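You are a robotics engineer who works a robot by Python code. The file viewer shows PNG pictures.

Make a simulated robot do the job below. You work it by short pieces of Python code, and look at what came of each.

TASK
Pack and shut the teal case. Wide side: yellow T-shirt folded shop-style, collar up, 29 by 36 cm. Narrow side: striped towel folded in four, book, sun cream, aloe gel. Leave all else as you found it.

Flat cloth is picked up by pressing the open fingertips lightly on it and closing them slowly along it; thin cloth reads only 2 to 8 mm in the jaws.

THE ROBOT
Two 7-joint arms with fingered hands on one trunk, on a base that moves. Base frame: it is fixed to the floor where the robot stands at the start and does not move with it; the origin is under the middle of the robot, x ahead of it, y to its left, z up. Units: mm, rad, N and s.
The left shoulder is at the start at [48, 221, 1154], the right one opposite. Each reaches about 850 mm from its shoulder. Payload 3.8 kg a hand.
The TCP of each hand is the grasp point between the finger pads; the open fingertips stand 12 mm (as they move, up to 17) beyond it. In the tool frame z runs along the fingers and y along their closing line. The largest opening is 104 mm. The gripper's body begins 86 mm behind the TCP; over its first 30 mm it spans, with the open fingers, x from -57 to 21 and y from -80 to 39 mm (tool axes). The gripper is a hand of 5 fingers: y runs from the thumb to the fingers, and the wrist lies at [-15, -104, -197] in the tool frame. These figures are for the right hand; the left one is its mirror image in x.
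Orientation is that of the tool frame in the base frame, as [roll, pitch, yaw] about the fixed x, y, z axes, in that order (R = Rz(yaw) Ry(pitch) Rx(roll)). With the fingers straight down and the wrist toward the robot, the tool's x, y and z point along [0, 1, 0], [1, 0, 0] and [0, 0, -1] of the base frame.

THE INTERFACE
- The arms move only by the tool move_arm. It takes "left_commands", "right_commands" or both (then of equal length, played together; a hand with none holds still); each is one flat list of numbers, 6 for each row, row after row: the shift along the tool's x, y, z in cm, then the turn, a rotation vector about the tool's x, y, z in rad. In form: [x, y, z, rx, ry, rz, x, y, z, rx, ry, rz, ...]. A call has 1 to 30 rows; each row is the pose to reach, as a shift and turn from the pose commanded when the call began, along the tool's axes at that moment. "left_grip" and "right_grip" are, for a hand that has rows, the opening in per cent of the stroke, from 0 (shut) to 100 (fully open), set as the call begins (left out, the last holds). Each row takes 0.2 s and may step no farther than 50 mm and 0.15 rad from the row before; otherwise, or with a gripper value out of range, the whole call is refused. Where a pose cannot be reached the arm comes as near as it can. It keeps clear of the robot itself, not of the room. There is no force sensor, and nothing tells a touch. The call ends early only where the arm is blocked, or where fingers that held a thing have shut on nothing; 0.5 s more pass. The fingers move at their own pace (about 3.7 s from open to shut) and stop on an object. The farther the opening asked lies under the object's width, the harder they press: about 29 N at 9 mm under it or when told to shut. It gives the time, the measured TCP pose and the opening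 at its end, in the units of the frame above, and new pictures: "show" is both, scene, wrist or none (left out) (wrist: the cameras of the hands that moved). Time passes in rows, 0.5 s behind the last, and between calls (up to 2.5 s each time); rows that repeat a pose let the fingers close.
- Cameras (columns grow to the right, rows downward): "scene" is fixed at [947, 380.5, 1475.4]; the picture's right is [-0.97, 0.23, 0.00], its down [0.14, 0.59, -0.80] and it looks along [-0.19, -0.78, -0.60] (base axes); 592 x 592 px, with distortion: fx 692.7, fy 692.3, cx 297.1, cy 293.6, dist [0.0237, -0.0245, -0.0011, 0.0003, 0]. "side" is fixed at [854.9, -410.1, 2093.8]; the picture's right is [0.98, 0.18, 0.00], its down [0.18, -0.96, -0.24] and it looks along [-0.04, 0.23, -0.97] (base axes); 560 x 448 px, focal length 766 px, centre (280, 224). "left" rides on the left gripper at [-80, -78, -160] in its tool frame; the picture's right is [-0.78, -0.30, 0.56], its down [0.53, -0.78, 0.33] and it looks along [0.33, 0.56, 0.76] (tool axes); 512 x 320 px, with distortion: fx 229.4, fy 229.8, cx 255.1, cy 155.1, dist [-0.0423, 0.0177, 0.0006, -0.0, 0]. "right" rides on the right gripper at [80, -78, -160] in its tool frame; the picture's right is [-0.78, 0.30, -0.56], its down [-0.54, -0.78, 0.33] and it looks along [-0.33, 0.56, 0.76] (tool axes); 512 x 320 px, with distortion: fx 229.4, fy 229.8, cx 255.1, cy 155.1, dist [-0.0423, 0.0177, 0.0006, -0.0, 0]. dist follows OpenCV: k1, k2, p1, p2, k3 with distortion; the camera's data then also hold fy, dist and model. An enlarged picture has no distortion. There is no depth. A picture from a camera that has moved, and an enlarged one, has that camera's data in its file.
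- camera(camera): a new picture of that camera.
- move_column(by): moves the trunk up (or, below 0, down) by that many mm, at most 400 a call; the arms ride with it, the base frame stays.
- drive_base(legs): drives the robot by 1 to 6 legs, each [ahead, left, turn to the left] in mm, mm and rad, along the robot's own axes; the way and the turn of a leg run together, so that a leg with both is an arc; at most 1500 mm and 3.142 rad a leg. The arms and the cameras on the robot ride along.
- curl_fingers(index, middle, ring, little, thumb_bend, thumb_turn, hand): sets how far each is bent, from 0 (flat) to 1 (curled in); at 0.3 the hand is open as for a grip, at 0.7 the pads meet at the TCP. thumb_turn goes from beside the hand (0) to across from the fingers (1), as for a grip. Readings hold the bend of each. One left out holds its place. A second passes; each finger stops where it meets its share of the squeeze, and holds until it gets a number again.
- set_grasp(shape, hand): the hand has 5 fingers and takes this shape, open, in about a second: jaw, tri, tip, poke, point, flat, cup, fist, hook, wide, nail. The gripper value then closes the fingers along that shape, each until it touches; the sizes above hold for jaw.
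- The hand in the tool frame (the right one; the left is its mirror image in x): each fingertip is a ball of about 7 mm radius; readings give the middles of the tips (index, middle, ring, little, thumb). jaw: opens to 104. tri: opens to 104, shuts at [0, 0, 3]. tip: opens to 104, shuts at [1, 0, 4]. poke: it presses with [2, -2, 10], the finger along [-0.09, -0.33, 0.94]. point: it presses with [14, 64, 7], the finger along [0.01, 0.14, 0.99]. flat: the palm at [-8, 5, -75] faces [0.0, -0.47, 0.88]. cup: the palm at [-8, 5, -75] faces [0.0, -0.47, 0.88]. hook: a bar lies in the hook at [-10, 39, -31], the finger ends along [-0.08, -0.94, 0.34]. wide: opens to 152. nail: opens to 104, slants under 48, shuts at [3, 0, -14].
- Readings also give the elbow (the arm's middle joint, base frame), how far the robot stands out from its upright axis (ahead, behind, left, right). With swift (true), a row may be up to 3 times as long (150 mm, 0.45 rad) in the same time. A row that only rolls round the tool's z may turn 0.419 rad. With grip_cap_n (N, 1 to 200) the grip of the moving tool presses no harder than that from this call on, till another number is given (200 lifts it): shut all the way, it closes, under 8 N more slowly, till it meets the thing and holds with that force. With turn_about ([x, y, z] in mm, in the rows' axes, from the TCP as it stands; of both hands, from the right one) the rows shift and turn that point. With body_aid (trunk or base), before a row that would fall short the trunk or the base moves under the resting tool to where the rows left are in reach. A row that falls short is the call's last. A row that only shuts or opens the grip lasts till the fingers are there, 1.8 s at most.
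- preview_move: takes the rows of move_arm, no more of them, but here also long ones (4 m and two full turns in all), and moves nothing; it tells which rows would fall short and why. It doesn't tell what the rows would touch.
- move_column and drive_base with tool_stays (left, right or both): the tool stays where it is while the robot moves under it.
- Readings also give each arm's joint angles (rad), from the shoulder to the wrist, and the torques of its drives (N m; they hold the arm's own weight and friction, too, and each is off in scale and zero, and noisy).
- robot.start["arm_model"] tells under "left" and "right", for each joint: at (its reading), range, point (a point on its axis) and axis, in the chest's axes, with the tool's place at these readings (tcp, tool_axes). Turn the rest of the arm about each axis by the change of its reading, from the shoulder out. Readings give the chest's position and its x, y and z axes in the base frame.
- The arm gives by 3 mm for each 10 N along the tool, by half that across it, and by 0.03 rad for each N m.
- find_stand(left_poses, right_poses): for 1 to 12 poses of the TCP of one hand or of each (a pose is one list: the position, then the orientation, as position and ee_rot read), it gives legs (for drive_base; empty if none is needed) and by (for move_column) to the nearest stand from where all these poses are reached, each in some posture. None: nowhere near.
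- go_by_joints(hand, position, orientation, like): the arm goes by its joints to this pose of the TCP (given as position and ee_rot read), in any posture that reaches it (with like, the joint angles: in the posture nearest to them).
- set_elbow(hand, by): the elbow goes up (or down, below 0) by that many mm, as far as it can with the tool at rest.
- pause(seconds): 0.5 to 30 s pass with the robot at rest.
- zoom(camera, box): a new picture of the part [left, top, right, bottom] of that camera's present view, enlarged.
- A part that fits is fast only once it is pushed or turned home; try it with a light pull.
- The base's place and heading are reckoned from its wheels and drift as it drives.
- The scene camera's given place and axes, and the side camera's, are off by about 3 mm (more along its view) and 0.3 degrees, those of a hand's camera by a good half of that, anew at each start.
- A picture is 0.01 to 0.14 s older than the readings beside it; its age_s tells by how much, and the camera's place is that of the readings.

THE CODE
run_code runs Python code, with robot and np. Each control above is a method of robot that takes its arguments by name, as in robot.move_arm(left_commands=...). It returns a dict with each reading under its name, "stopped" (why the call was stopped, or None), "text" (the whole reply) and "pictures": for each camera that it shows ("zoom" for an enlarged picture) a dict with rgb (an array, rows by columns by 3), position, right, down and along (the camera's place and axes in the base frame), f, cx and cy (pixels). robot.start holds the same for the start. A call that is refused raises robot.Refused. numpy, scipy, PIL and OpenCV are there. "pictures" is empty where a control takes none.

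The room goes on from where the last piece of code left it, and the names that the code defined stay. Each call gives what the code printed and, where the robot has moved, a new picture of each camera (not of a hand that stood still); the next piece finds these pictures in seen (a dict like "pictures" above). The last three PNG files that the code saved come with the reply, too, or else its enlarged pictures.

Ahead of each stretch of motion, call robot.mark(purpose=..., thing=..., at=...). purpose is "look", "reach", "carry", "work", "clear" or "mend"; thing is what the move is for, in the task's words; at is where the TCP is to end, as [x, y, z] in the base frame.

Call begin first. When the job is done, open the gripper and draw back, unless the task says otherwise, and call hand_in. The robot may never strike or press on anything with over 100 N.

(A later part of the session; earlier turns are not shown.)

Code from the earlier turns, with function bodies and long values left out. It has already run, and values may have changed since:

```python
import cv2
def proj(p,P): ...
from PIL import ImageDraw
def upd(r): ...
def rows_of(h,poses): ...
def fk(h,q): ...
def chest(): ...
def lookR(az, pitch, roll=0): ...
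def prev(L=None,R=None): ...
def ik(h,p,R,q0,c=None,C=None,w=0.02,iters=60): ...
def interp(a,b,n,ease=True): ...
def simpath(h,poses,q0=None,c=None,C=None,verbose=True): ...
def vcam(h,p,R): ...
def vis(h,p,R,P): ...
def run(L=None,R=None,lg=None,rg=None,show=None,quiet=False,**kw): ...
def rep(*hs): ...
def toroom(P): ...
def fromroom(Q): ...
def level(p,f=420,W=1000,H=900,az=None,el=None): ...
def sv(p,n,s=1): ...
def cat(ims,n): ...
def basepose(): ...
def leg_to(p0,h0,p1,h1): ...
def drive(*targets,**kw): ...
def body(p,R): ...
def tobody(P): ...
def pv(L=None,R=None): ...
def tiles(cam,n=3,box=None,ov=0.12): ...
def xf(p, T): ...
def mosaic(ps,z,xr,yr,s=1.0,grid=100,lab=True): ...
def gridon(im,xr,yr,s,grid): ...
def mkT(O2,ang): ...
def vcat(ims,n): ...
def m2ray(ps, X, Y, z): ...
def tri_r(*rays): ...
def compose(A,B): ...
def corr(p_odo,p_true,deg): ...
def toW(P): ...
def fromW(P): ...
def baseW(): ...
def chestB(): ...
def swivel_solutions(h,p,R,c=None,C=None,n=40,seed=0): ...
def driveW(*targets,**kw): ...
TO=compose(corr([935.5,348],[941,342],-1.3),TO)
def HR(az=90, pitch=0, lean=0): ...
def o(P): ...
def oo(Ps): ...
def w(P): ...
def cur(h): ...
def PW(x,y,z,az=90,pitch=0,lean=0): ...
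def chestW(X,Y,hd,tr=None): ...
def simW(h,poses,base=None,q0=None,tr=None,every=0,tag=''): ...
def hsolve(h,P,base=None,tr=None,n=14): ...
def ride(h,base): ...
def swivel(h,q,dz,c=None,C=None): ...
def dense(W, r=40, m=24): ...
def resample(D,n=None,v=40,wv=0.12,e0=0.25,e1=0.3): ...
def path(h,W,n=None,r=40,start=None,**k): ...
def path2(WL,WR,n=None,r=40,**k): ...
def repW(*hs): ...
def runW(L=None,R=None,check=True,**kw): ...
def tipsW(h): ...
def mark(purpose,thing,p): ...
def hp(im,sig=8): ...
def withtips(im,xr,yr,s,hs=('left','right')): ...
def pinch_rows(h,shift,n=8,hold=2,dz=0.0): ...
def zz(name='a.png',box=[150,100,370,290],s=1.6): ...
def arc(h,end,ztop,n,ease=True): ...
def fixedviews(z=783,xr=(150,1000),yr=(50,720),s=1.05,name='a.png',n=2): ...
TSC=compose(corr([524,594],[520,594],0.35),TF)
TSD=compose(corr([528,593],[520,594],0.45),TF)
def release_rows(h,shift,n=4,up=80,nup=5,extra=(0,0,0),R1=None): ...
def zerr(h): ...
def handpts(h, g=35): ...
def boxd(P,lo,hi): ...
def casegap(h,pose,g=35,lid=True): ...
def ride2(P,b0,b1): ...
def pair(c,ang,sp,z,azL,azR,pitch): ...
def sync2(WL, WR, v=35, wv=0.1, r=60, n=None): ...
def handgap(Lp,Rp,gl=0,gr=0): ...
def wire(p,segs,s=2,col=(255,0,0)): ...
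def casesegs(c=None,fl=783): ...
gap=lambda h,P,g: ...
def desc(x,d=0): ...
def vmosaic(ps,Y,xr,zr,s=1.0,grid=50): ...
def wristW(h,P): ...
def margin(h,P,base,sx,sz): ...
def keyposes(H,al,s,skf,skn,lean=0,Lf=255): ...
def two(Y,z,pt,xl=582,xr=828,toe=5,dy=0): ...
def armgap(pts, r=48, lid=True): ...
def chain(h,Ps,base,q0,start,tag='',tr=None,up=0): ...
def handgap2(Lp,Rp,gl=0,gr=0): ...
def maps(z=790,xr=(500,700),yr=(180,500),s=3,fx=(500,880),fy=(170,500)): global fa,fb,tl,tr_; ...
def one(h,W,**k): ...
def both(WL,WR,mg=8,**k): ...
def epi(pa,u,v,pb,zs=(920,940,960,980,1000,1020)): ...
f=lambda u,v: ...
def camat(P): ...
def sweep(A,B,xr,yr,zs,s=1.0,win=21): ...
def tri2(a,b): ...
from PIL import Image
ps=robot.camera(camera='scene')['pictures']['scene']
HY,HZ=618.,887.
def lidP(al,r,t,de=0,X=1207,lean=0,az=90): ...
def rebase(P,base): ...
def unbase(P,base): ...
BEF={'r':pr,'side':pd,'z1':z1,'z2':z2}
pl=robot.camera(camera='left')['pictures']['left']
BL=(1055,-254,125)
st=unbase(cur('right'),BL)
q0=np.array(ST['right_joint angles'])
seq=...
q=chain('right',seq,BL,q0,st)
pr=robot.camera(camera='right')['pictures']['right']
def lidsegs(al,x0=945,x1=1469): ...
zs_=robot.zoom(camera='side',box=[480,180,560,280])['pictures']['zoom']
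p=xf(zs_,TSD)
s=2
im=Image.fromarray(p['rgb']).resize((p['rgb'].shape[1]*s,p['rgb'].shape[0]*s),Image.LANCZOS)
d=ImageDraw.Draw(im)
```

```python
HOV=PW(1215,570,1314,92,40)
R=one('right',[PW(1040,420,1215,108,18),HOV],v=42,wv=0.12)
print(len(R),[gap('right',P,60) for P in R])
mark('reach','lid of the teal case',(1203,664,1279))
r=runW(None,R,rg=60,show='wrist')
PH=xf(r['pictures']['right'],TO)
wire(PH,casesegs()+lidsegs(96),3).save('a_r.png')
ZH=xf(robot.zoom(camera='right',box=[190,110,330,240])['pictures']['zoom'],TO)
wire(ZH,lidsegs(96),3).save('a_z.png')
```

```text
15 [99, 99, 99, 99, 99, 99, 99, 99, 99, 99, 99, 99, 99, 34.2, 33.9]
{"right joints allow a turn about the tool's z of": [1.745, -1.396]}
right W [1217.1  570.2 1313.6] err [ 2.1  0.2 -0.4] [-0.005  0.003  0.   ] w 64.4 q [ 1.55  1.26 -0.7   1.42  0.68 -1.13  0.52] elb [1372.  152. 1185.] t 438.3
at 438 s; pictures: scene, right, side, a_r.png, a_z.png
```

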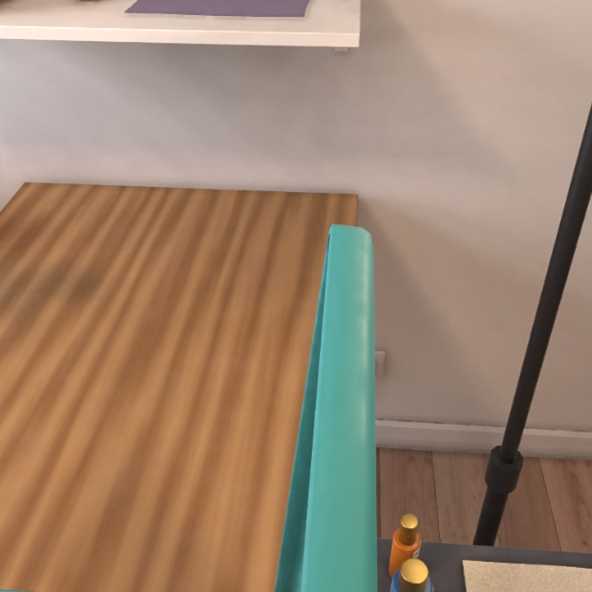

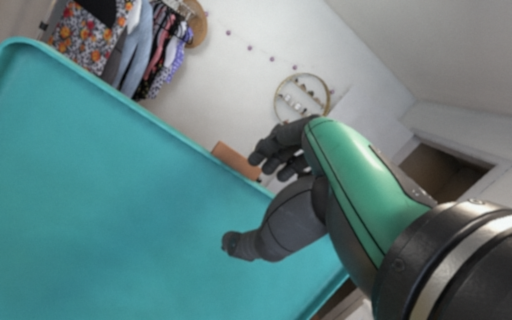

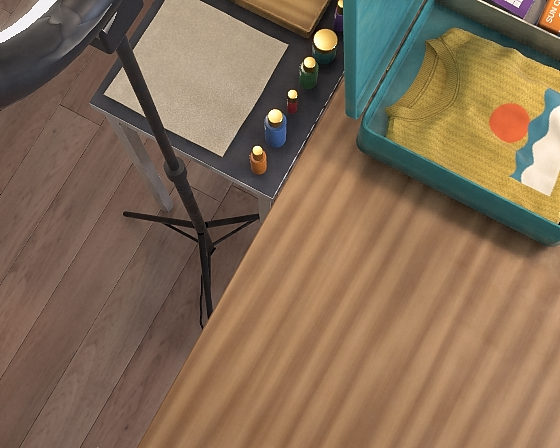

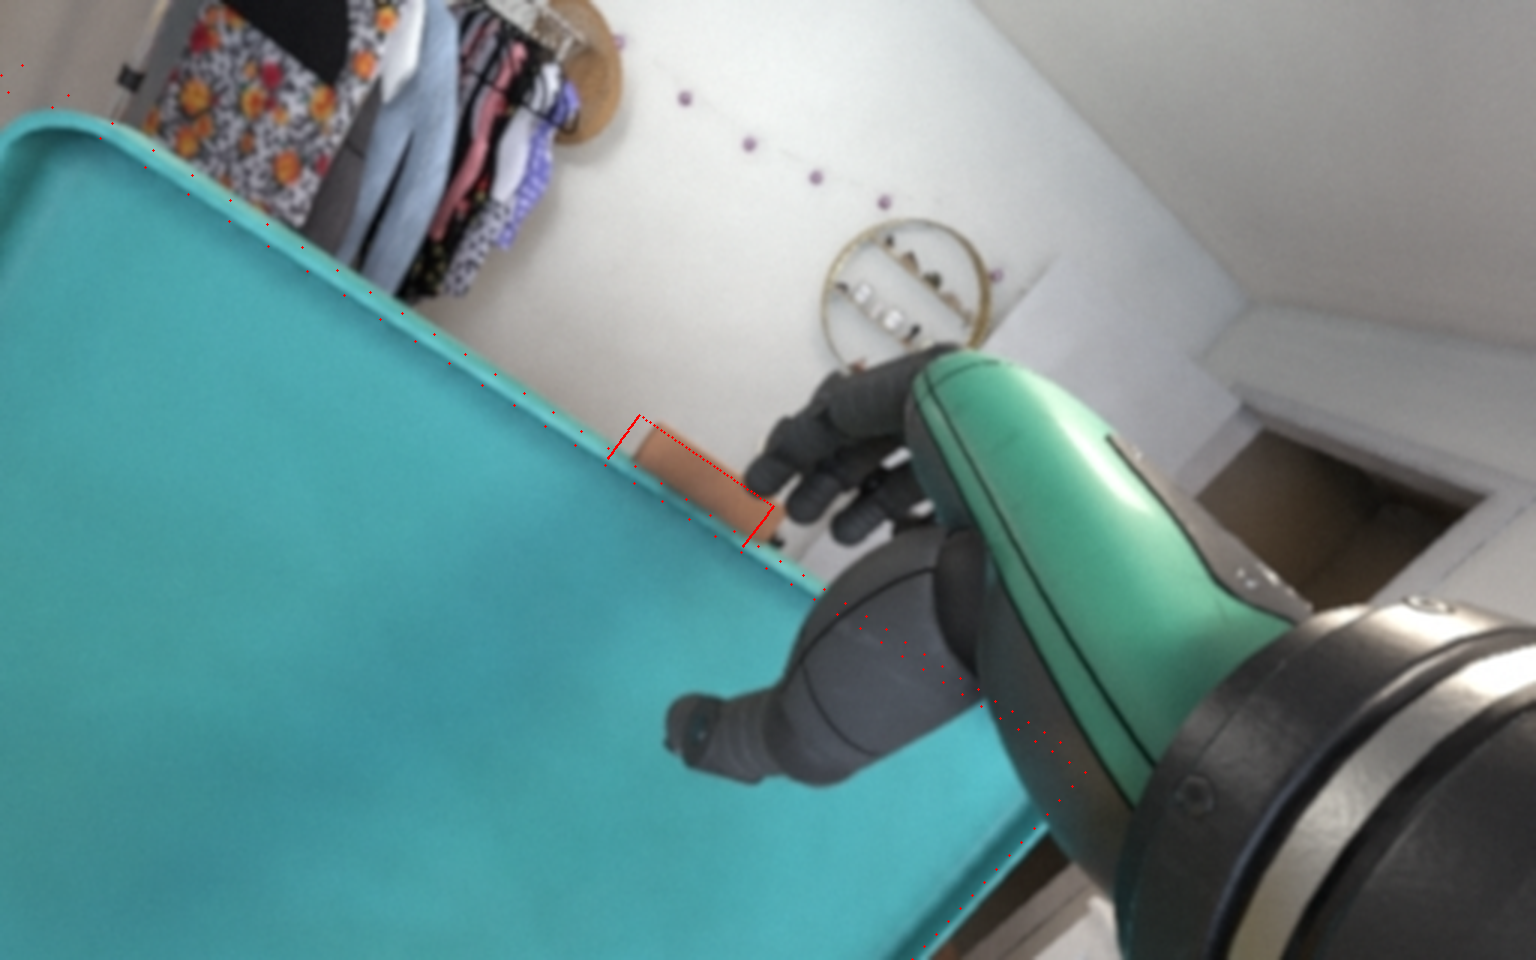

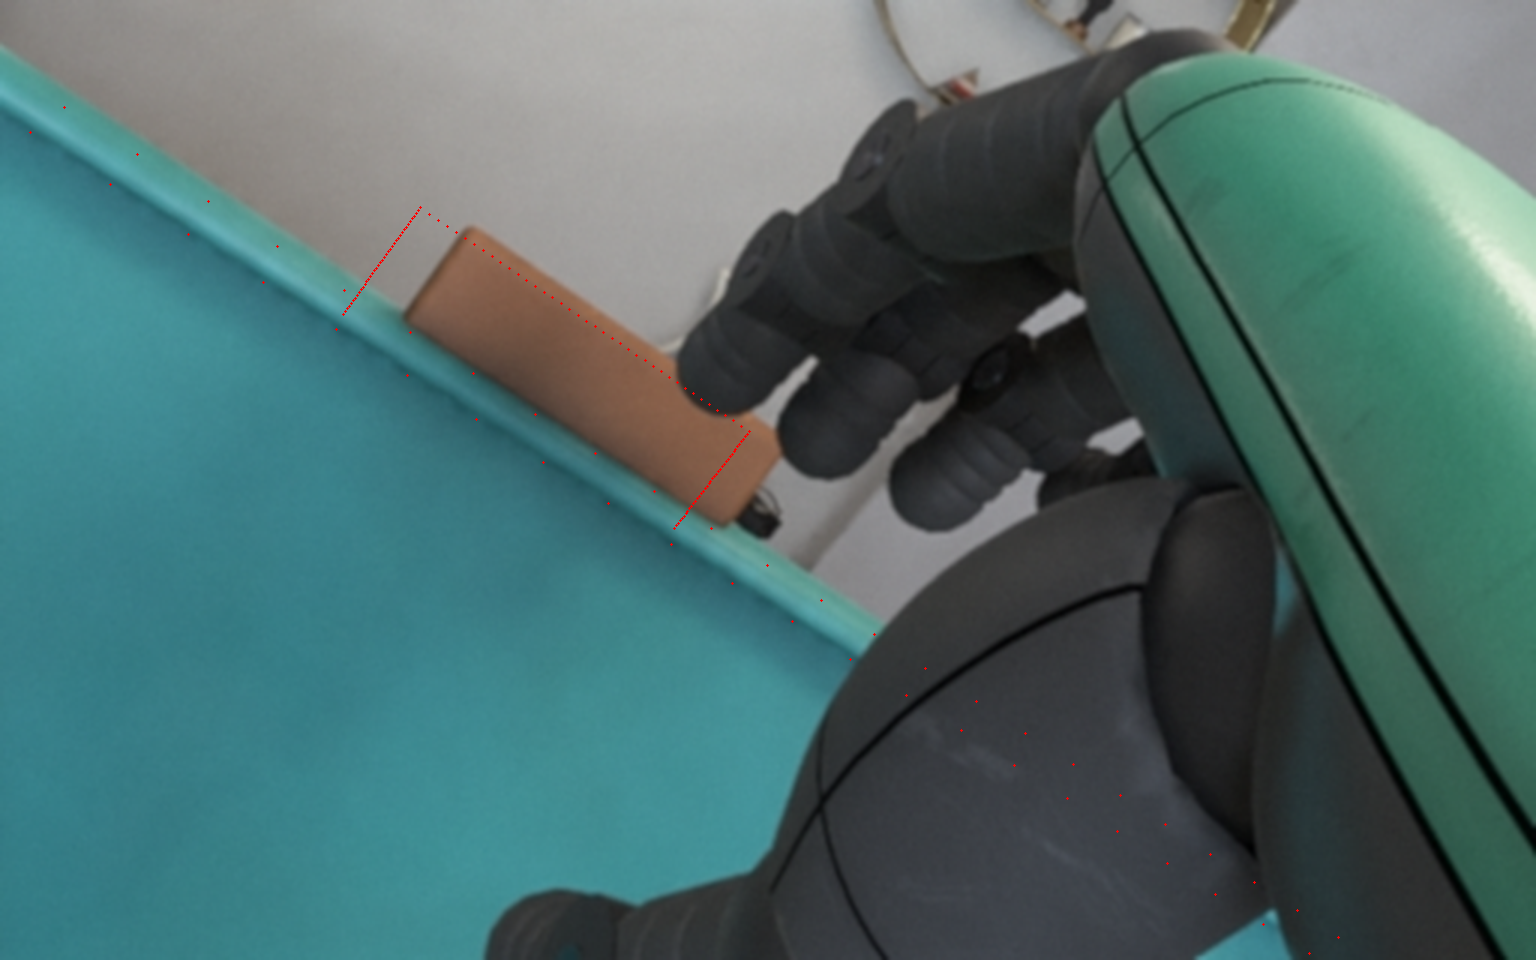

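```python
ZA=xf(robot.zoom(camera='right',box=[0,10,128,90])['pictures']['zoom'],TO)
ZB=xf(robot.zoom(camera='right',box=[270,240,398,320])['pictures']['zoom'],TO)
def planeview(ps,al,t,xr,rr,s=3,grid=10):
    a=np.radians(al); W_=int((xr[1]-xr[0])*s); H_=int((rr[1]-rr[0])*s)
    X,Rr_=np.meshgrid(xr[0]+(np.arange(W_)+.5)/s,rr[1]-(np.arange(H_)+.5)/s)
    P=np.stack([X.ravel(),HY-Rr_.ravel()*np.cos(a)+t*np.sin(a),HZ+Rr_.ravel()*np.sin(a)+t*np.cos(a)],1)
    out=np.zeros((H_,W_,3),np.uint8)
    for p in ps:
        uv=proj(p,P).astype(np.float32); h,w_=p['rgb'].shape[:2]; u=uv[:,0].reshape(H_,W_); v=uv[:,1].reshape(H_,W_)
        k=(u>=0)&(u<=w_-1)&(v>=0)&(v<=h-1); im=cv2.remap(np.ascontiguousarray(p['rgb']),u,v,cv2.INTER_CUBIC); out[k]=im[k]
    im=Image.fromarray(out); gridon(im,xr,rr,s,grid); return im
planeview([PH,ZH,ZA,ZB],96,0,(920,1520),(150,450),2.6,25).save('a_1.png')
planeview([PH,ZH],96,0,(1160,1280),(380,440),10,10).save('a_2.png')
print(PH['position'])
```

```text
[1141.98320285  405.64329845 1387.3       ]
at 438 s; pictures: a_1.png, a_2.png
```

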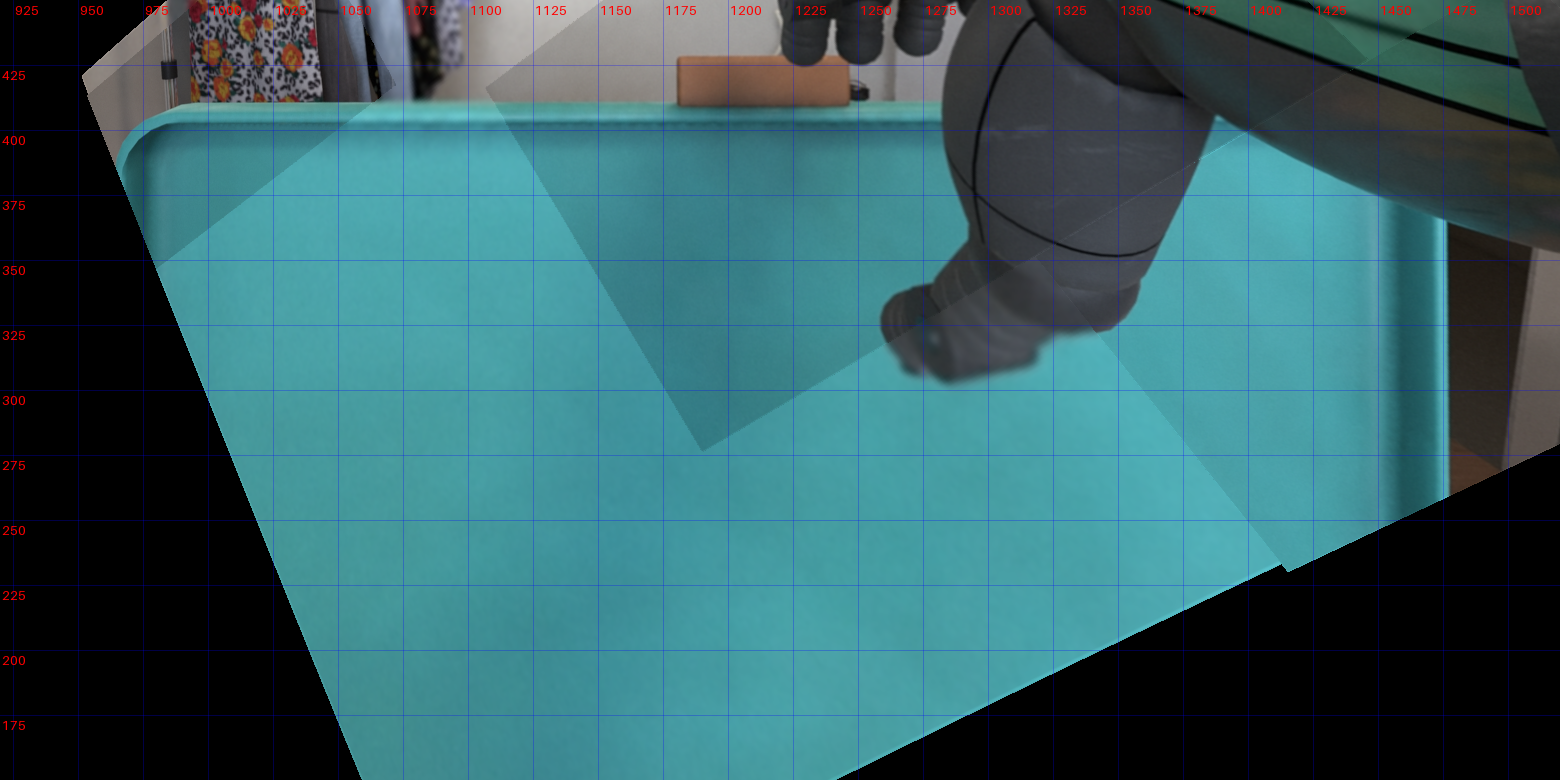

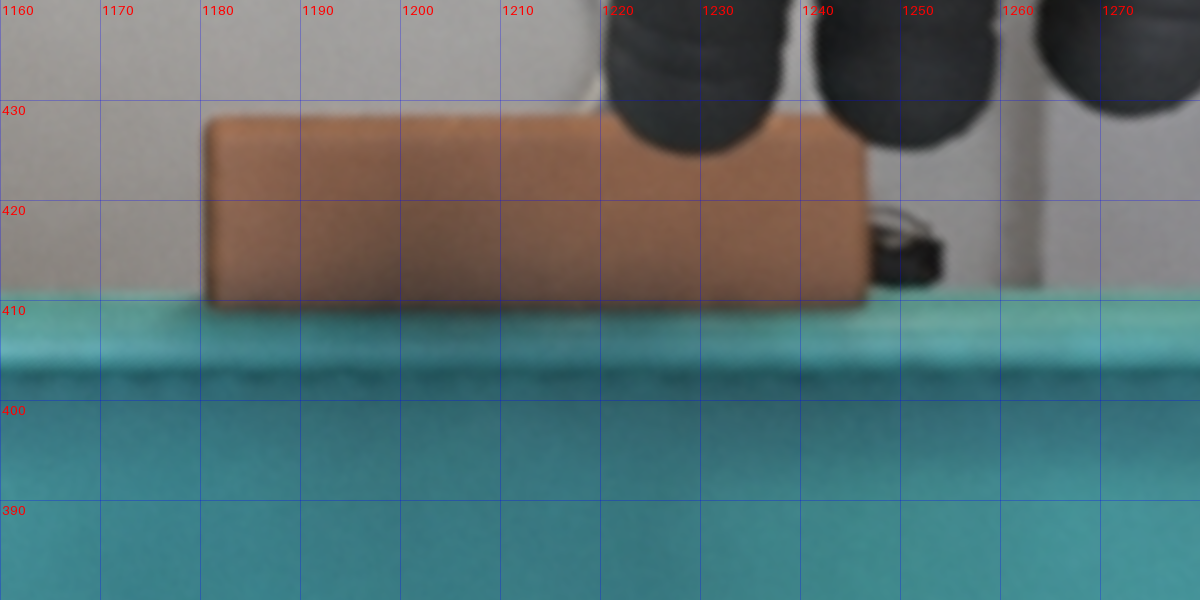

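```python
A=mosaic([xf(pr,TO)],886,(900,1100),(170,470),4,20); A.save('a_1.png')
B=mosaic([xf(pl,TO)],886,(900,1500),(170,660),2,20); B.save('a_2.png')
B=mosaic([xf(BEF['r'],TO)],886,(1100,1500),(170,660),2,20); B.save('a_3.png')
```

```text
at 438 s; pictures: a_1.png, a_2.png, a_3.png
```

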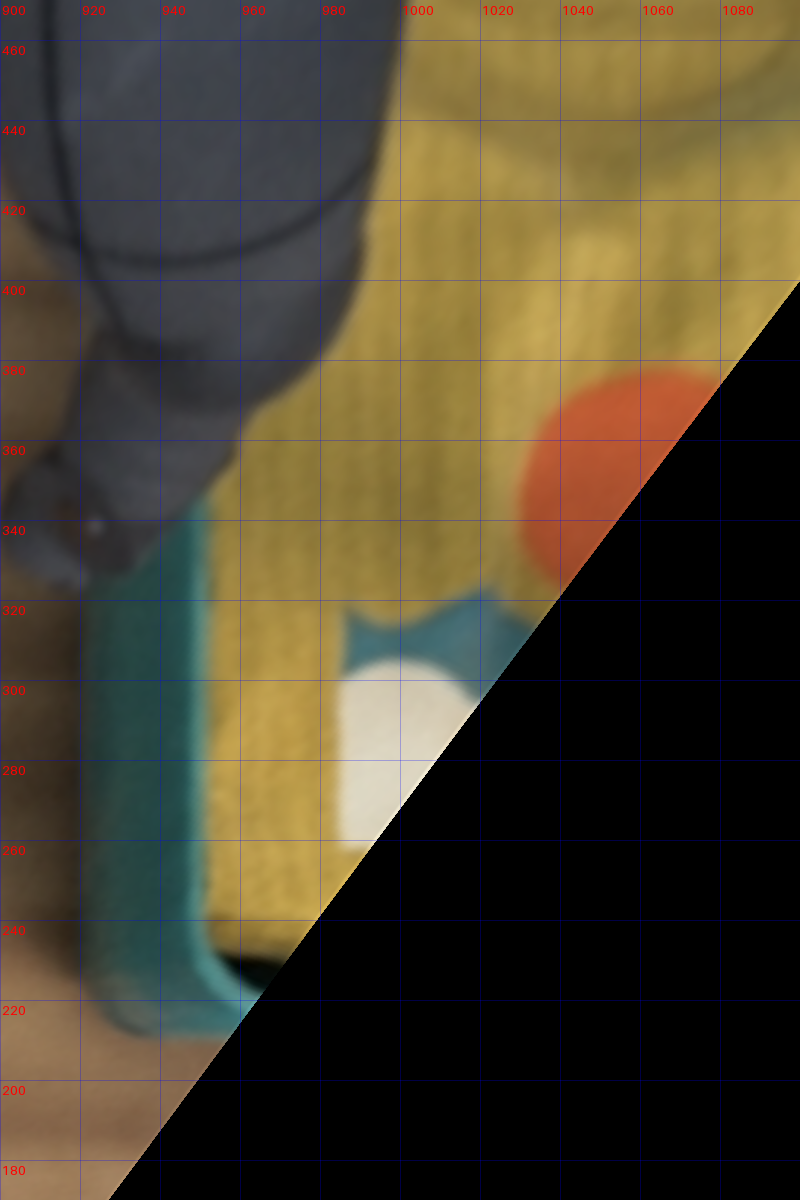

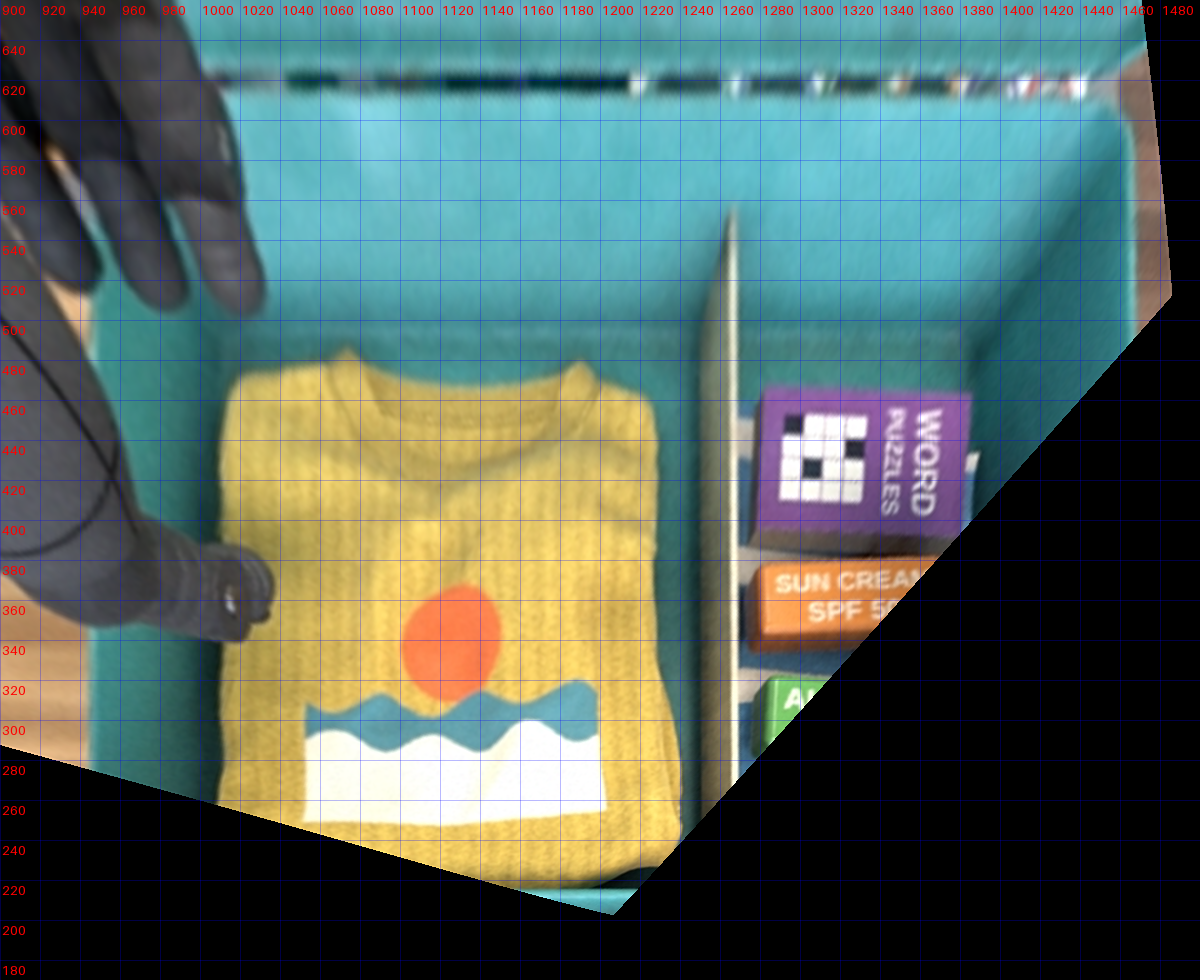

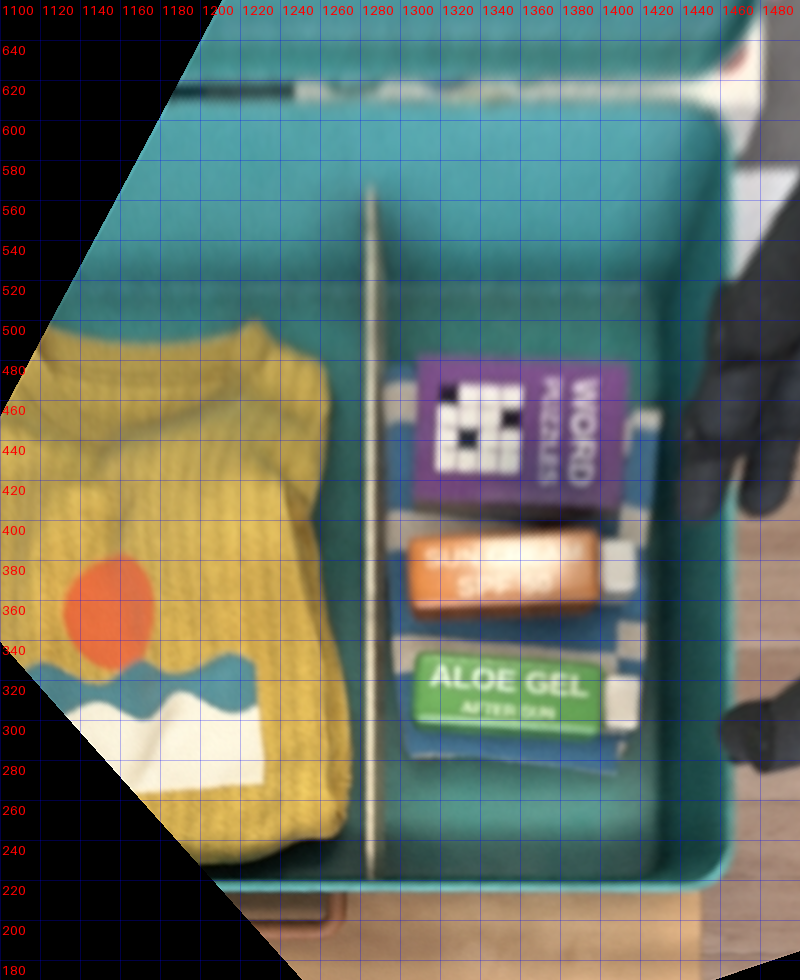

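```python
HK=PW(1212,669,1281,90,40)
R=path('right',[PW(1212,669,1313,90,40),HK],r=20,v=30)
print(len(R),[P[0].round().tolist() for P in R])
mark('reach','lid of the teal case',HK[0])
r=runW(None,R,show='wrist')
print(tipsW('right'))
PH2=xf(r['pictures']['right'],TO)
ZH2=xf(robot.zoom(camera='right',box=[170,110,330,250])['pictures']['zoom'],TO)
wire(ZH2,lidsegs(96),3).save('a_z.png')
planeview([PH2,ZH2],96,0,(1160,1280),(370,440),10,10).save('a_2.png')
print(PH2['position'])
```

```text
6 [[1215.0, 583.0, 1314.0], [1214.0, 608.0, 1314.0], [1213.0, 634.0, 1313.0], [1212.0, 660.0, 1311.0], [1212.0, 669.0, 1292.0], [1212.0, 669.0, 1281.0]]
{"right joints allow a turn about the tool's z of": [0.873, -0.524]}
right W [1213.5  669.6 1281. ] err [1.5 0.6 0. ] [0.001 0.003 0.006] w 64.4 q [ 1.66  0.96 -0.72  0.87  0.55 -0.87  0.34] elb [1294.  188. 1195.] t 439.9
[[1207.8  701.1 1302.9]
 [1224.1  701.  1303. ]
 [1240.7  700.4 1305.5]
 [1255.3  693.  1316.6]
 [1214.1  641.7 1253.6]]
[1133.87332045  506.39164736 1353.2       ]
at 440 s; pictures: scene, right, side, a_z.png, a_2.png
```

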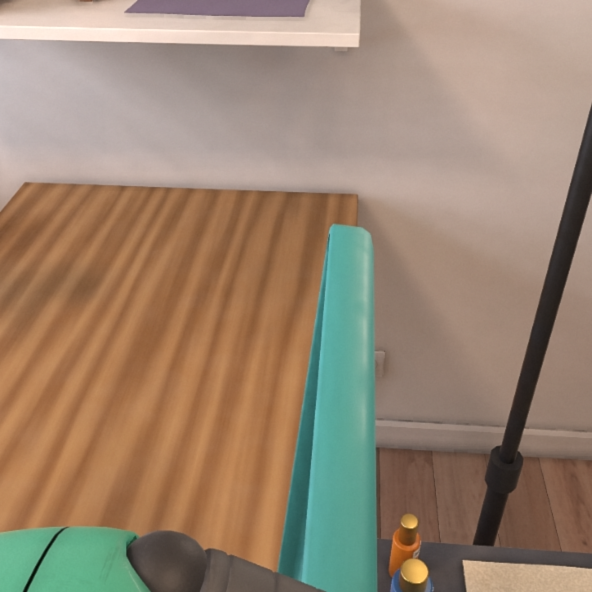

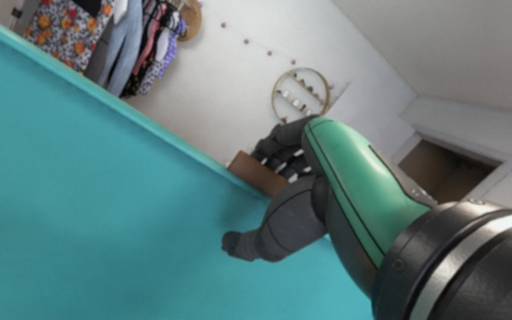

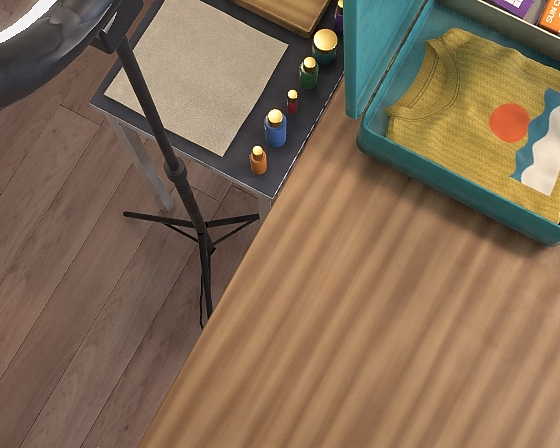

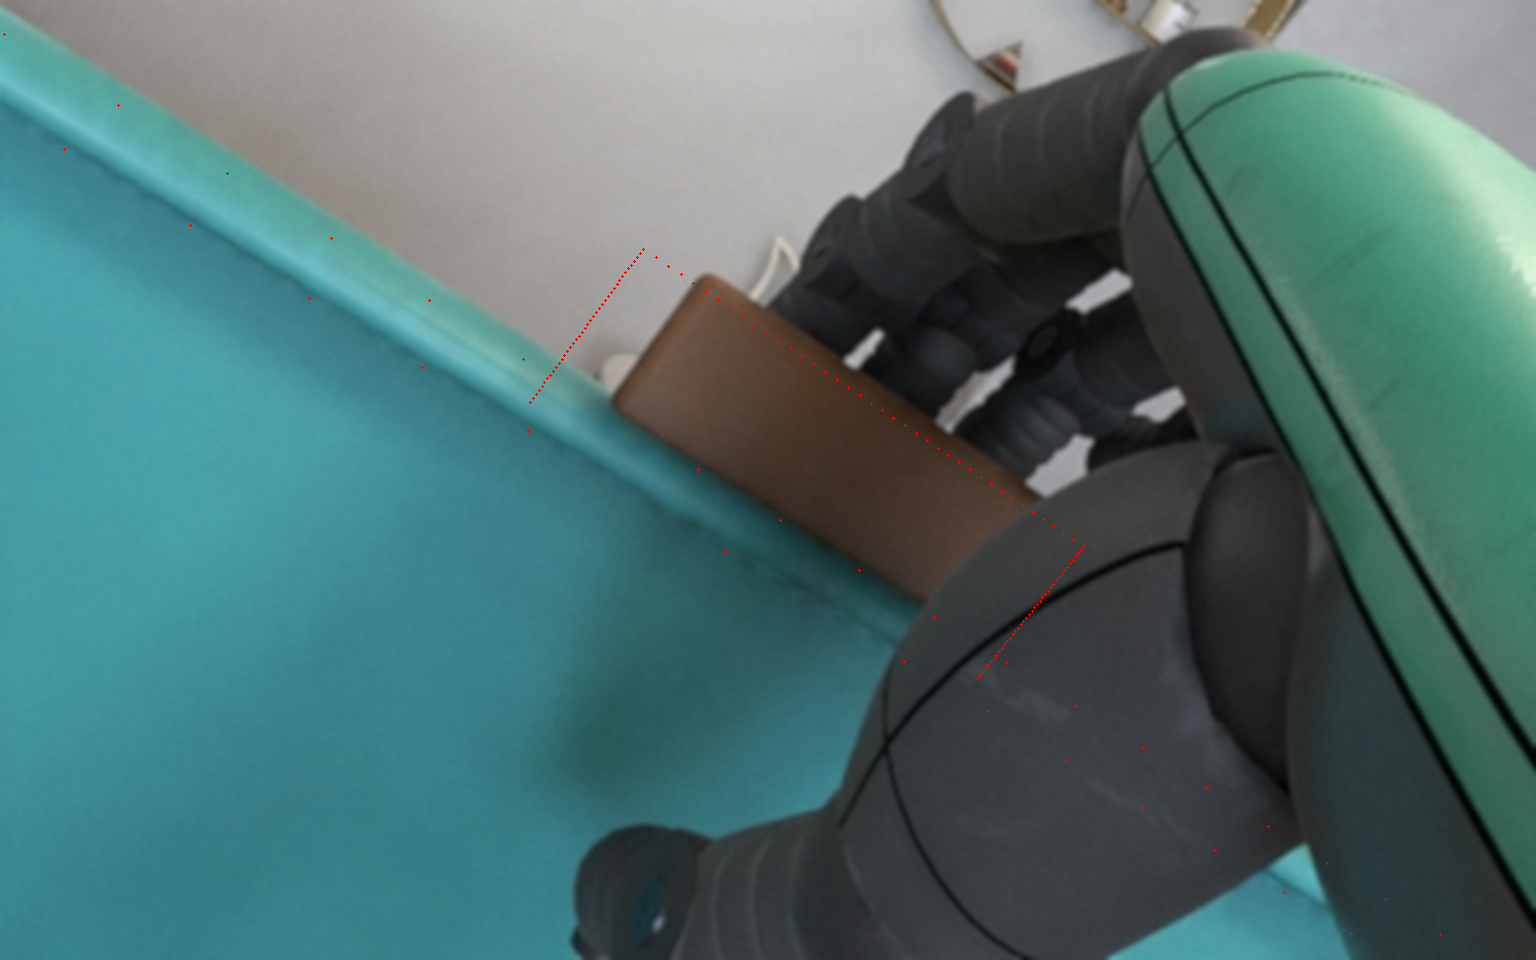

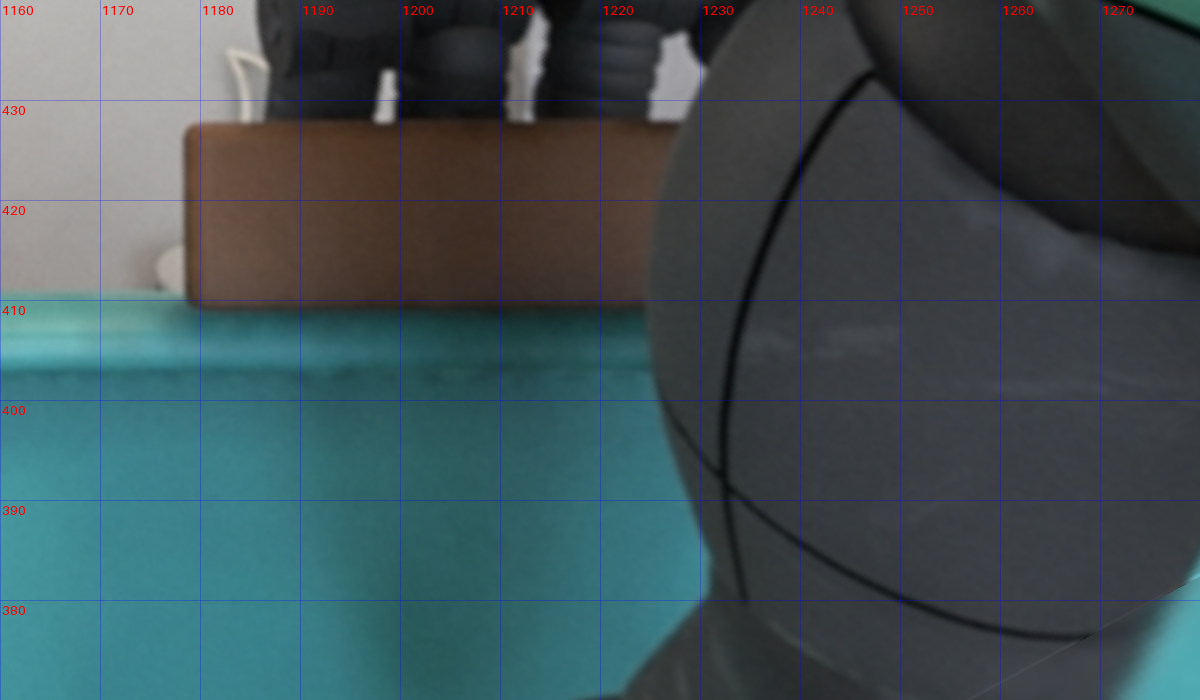

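```python
HY,HZ=617.,888.5; XL=1212
def byfinger(al,pitch,g,rf=416,tf=26.5):
    de=pitch-(90-al); h=g/2+7; d=np.radians(de)
    return lidP(al,rf-h*np.sin(d)+4*np.cos(d),tf-h*np.cos(d)-4*np.sin(d),de,XL)
def lidco(p,al):
    a=np.radians(al); y,z=p[1]-HY,p[2]-HZ; return round(-y*np.cos(a)+z*np.sin(a),1),round(y*np.sin(a)+z*np.cos(a),1)
print([lidco(t,96) for t in tipsW('right')])
s=np.array([0.06,0.17,0.32,0.49,0.66,0.81,0.93,1.0])
R=[byfinger(97.8+(84-97.8)*x,40+(17-40)*x,max(35,64.4-5.6*(i+1)),rf=418+(416.5-418)*x) for i,x in enumerate(s)]
print(cur('right')[0],[P[0].round(1).tolist() for P in R])
print(pv(None,oo(R))); o_=simW('right',R,every=1)
```

```text
[(np.float64(420.9), np.float64(40.3)), (np.float64(421.0), np.float64(40.2)), (np.float64(423.4), np.float64(39.4)), (np.float64(433.7), np.float64(30.8)), (np.float64(365.7), np.float64(-13.6))]
[1212.  669. 1281.] [[1212.0, 663.1, 1280.5], [1212.0, 653.6, 1285.3], [1212.0, 640.0, 1290.5], [1212.0, 624.6, 1295.3], [1212.0, 609.4, 1299.1], [1212.0, 594.6, 1300.9], [1212.0, 582.3, 1301.8], [1212.0, 575.2, 1302.2]]
True
 right 0 tcp [1212.  663. 1281.] q [ 1.66  0.97 -0.72  0.9   0.55 -0.92  0.35] err 0.2 elb [1296.  188. 1195.] wr [1227.  458. 1369.]
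 right 1 tcp [1212.  654. 1285.] q [ 1.69  0.96 -0.72  0.91  0.56 -0.99  0.33] err 0.2 elb [1295.  188. 1200.] wr [1227.  453. 1383.]
 right 2 tcp [1212.  640. 1290.] q [ 1.73  0.96 -0.72  0.91  0.58 -1.08  0.3 ] err 0.2 elb [1294.  187. 1207.] wr [1227.  446. 1400.]
 right 3 tcp [1212.  625. 1295.] q [ 1.77  0.95 -0.72  0.91  0.59 -1.19  0.28] err 0.2 elb [1292.  187. 1215.] wr [1227.  438. 1418.]
 right 4 tcp [1212.  609. 1299.] q [ 1.81  0.93 -0.73  0.9   0.6  -1.28  0.26] err 0.2 elb [1289.  187. 1223.] wr [1227.  432. 1434.]
 right 5 tcp [1212.  595. 1301.] q [ 1.84  0.93 -0.73  0.9   0.61 -1.37  0.25] err 0.2 elb [1288.  186. 1229.] wr [1227.  425. 1447.]
 right 6 tcp [1212.  582. 1302.] q [ 1.86  0.92 -0.73  0.9   0.62 -1.43  0.24] err 0.2 elb [1287.  185. 1233.] wr [1227.  420. 1455.]
 right 7 tcp [1212.  575. 1302.] q [ 1.87  0.92 -0.73  0.9   0.62 -1.47  0.24] err 0.2 elb [1287.  185. 1235.] wr [1227.  418. 1460.]
at 440 s; pictures: scene, side
```

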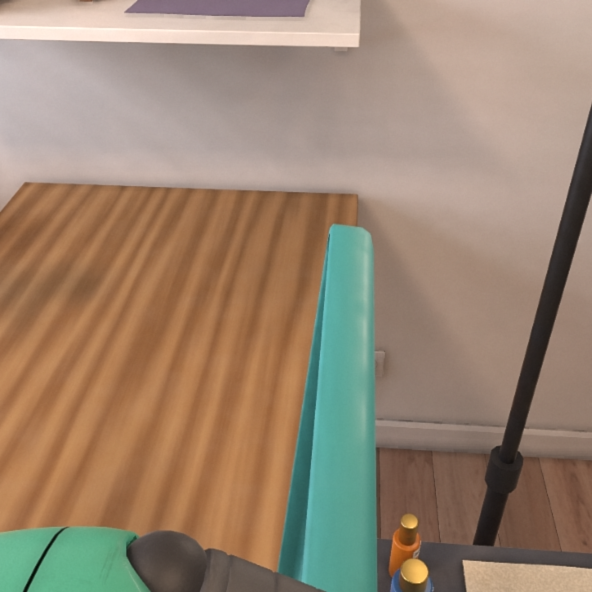

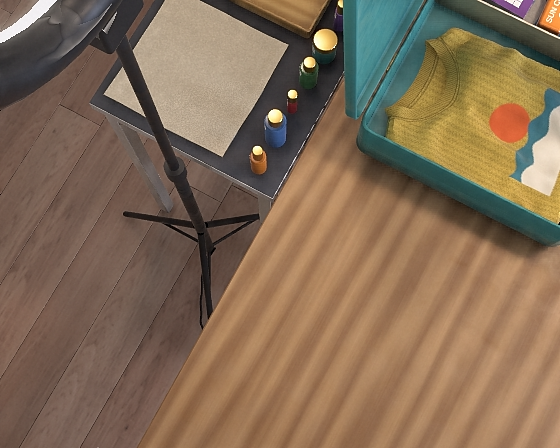

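```python
R=[byfinger(97.8+(84-97.8)*x,40+(17-40)*x,max(35,64.4-5.6*(i+1)),rf=415+(416.5-415)*x) for i,x in enumerate(s)]
mark('work','lid of the teal case',R[-1][0])
r=runW(None,R,rg=33,show='wrist',grip_cap_n=18)
print([lidco(t,84) for t in tipsW('right')])
def lidsegs(al,x0=955,x1=1478):
    def P(X,r,t): a=np.radians(al); return (X,HY-r*np.cos(a)+t*np.sin(a),HZ+r*np.sin(a)+t*np.cos(a))
    return [(P(x0,404.5,0),P(x1,404.5,0)),(P(x0,2,0),P(x0,404,0)),(P(x1,2,0),P(x1,404,0)),(P(1183,424.5,11),P(1253,424.5,11)),(P(1183,404.5,11),P(1183,424.5,11)),(P(1253,404.5,11),P(1253,424.5,11)),(P(1183,404.5,11),P(1253,404.5,11))]
ZH3=xf(robot.zoom(camera='right',box=[170,110,330,250])['pictures']['zoom'],TO)
wire(ZH3,lidsegs(84),3).save('a_z.png')
```

```text
{"right joints allow a turn about the tool's z of": [0.873, -0.698]}
right W [1213.1  575.5 1302.1] err [ 1.1  0.2 -0.1] [0.002 0.005 0.   ] w 34.6 q [ 1.88  0.93 -0.76  0.9   0.65 -1.46  0.25] elb [1290.  183. 1237.] t 442.6
[(np.float64(416.2), np.float64(27.3)), (np.float64(416.2), np.float64(25.9)), (np.float64(419.9), np.float64(26.4)), (np.float64(432.3), np.float64(26.2)), (np.float64(407.9), np.float64(-22.0))]
at 443 s; pictures: scene, right, side, a_z.png
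```

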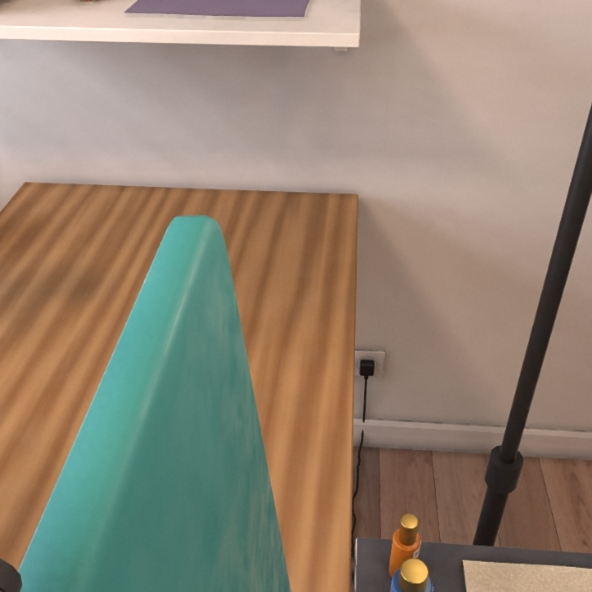

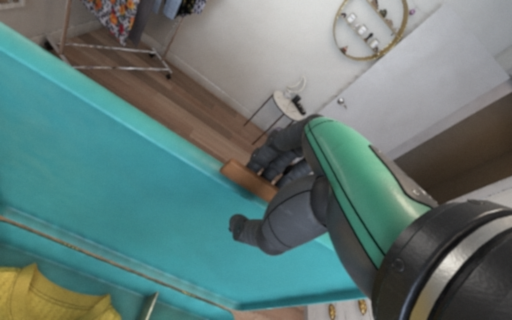

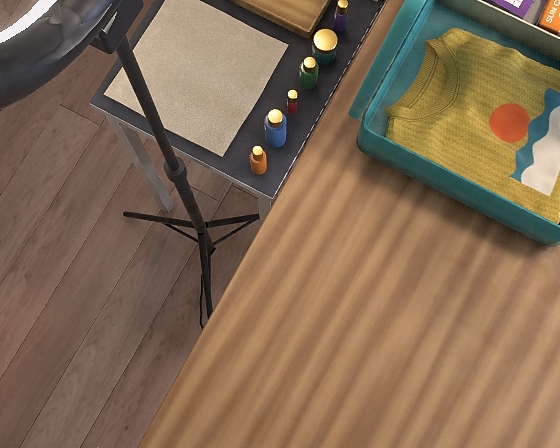

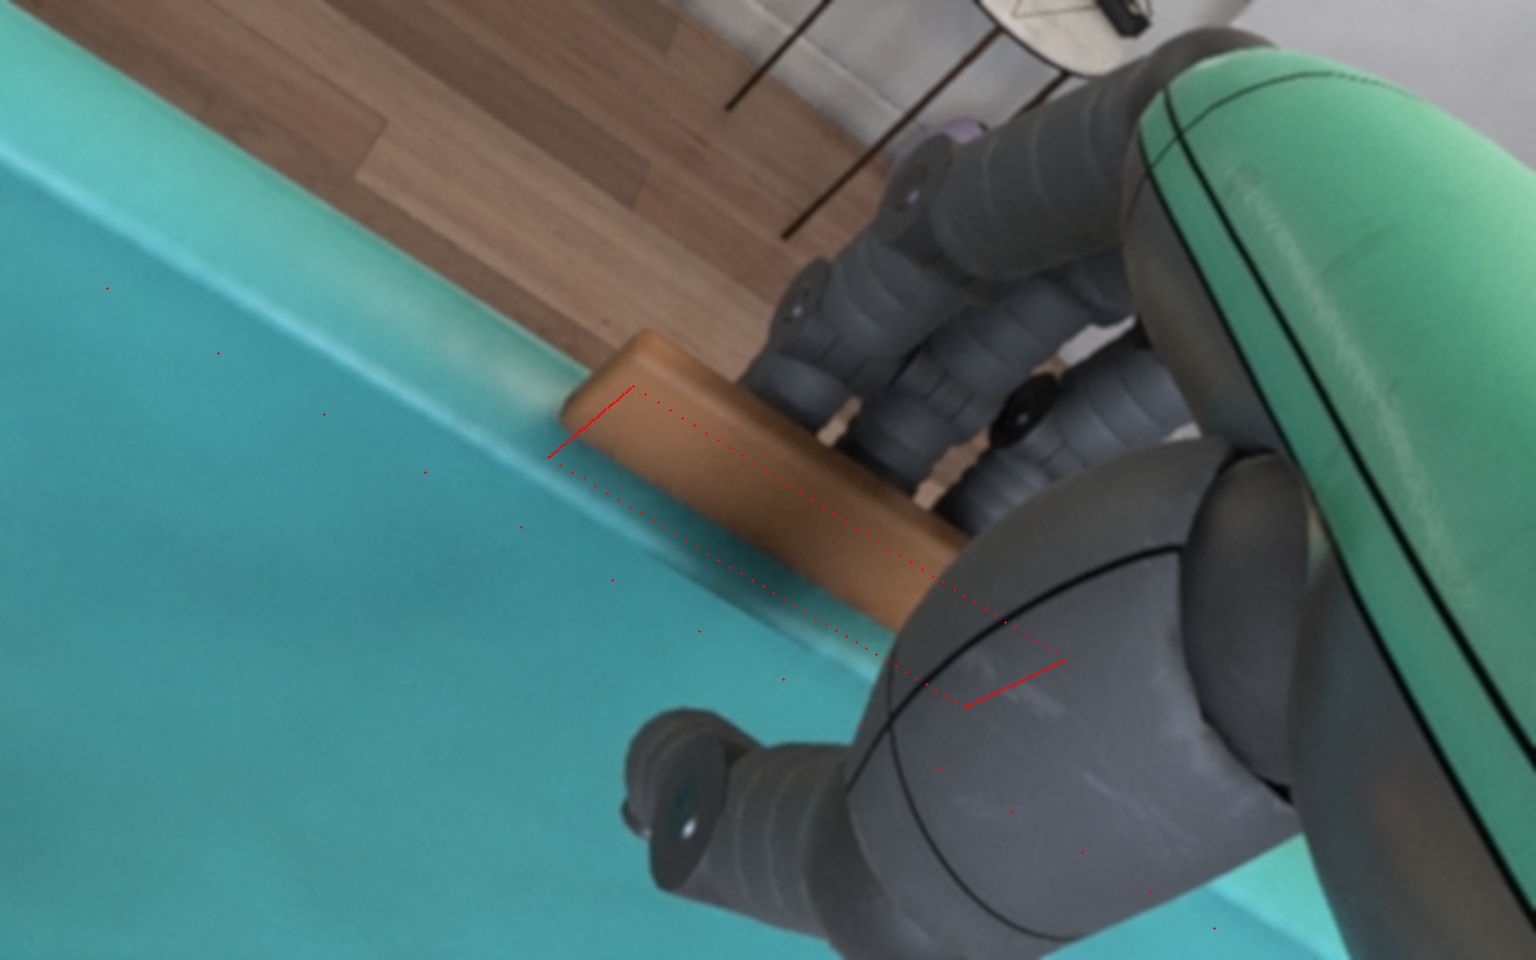

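```python
planeview([ZH3],84,18,(1160,1260),(370,450),10,10).save('a_2.png')
print(lidco(ZH3['position'],84),ZH3['position'])
PH3=xf(r['pictures']['right'],TO)
wire(PH3,lidsegs(84)+[((955,HY,HZ),(1478,HY,HZ))],3).save('a_r.png')
sc=xf(robot.camera(camera='scene')['pictures']['scene'],TSC); print(sc['position'])
def topsegs(al):
    def P(X,r,t): a=np.radians(al); return (X,HY-r*np.cos(a)+t*np.sin(a),HZ+r*np.sin(a)+t*np.cos(a))
    return [(P(945,404.5,t),P(1300,404.5,t)) for t in (0,24)]+[(P(945,0,24),P(945,404,24))]
cat([wire(xf(ps,TSC),topsegs(96),1),wire(sc,topsegs(84),1)],'a_s.png')
```

```text
(np.float64(557.9), np.float64(-105.0)) [1132.91911584  454.21512492 1432.4       ]
[1261.19950446  666.4483108  1475.4       ]
at 443 s; pictures: a_2.png, a_r.png, a_s.png
```

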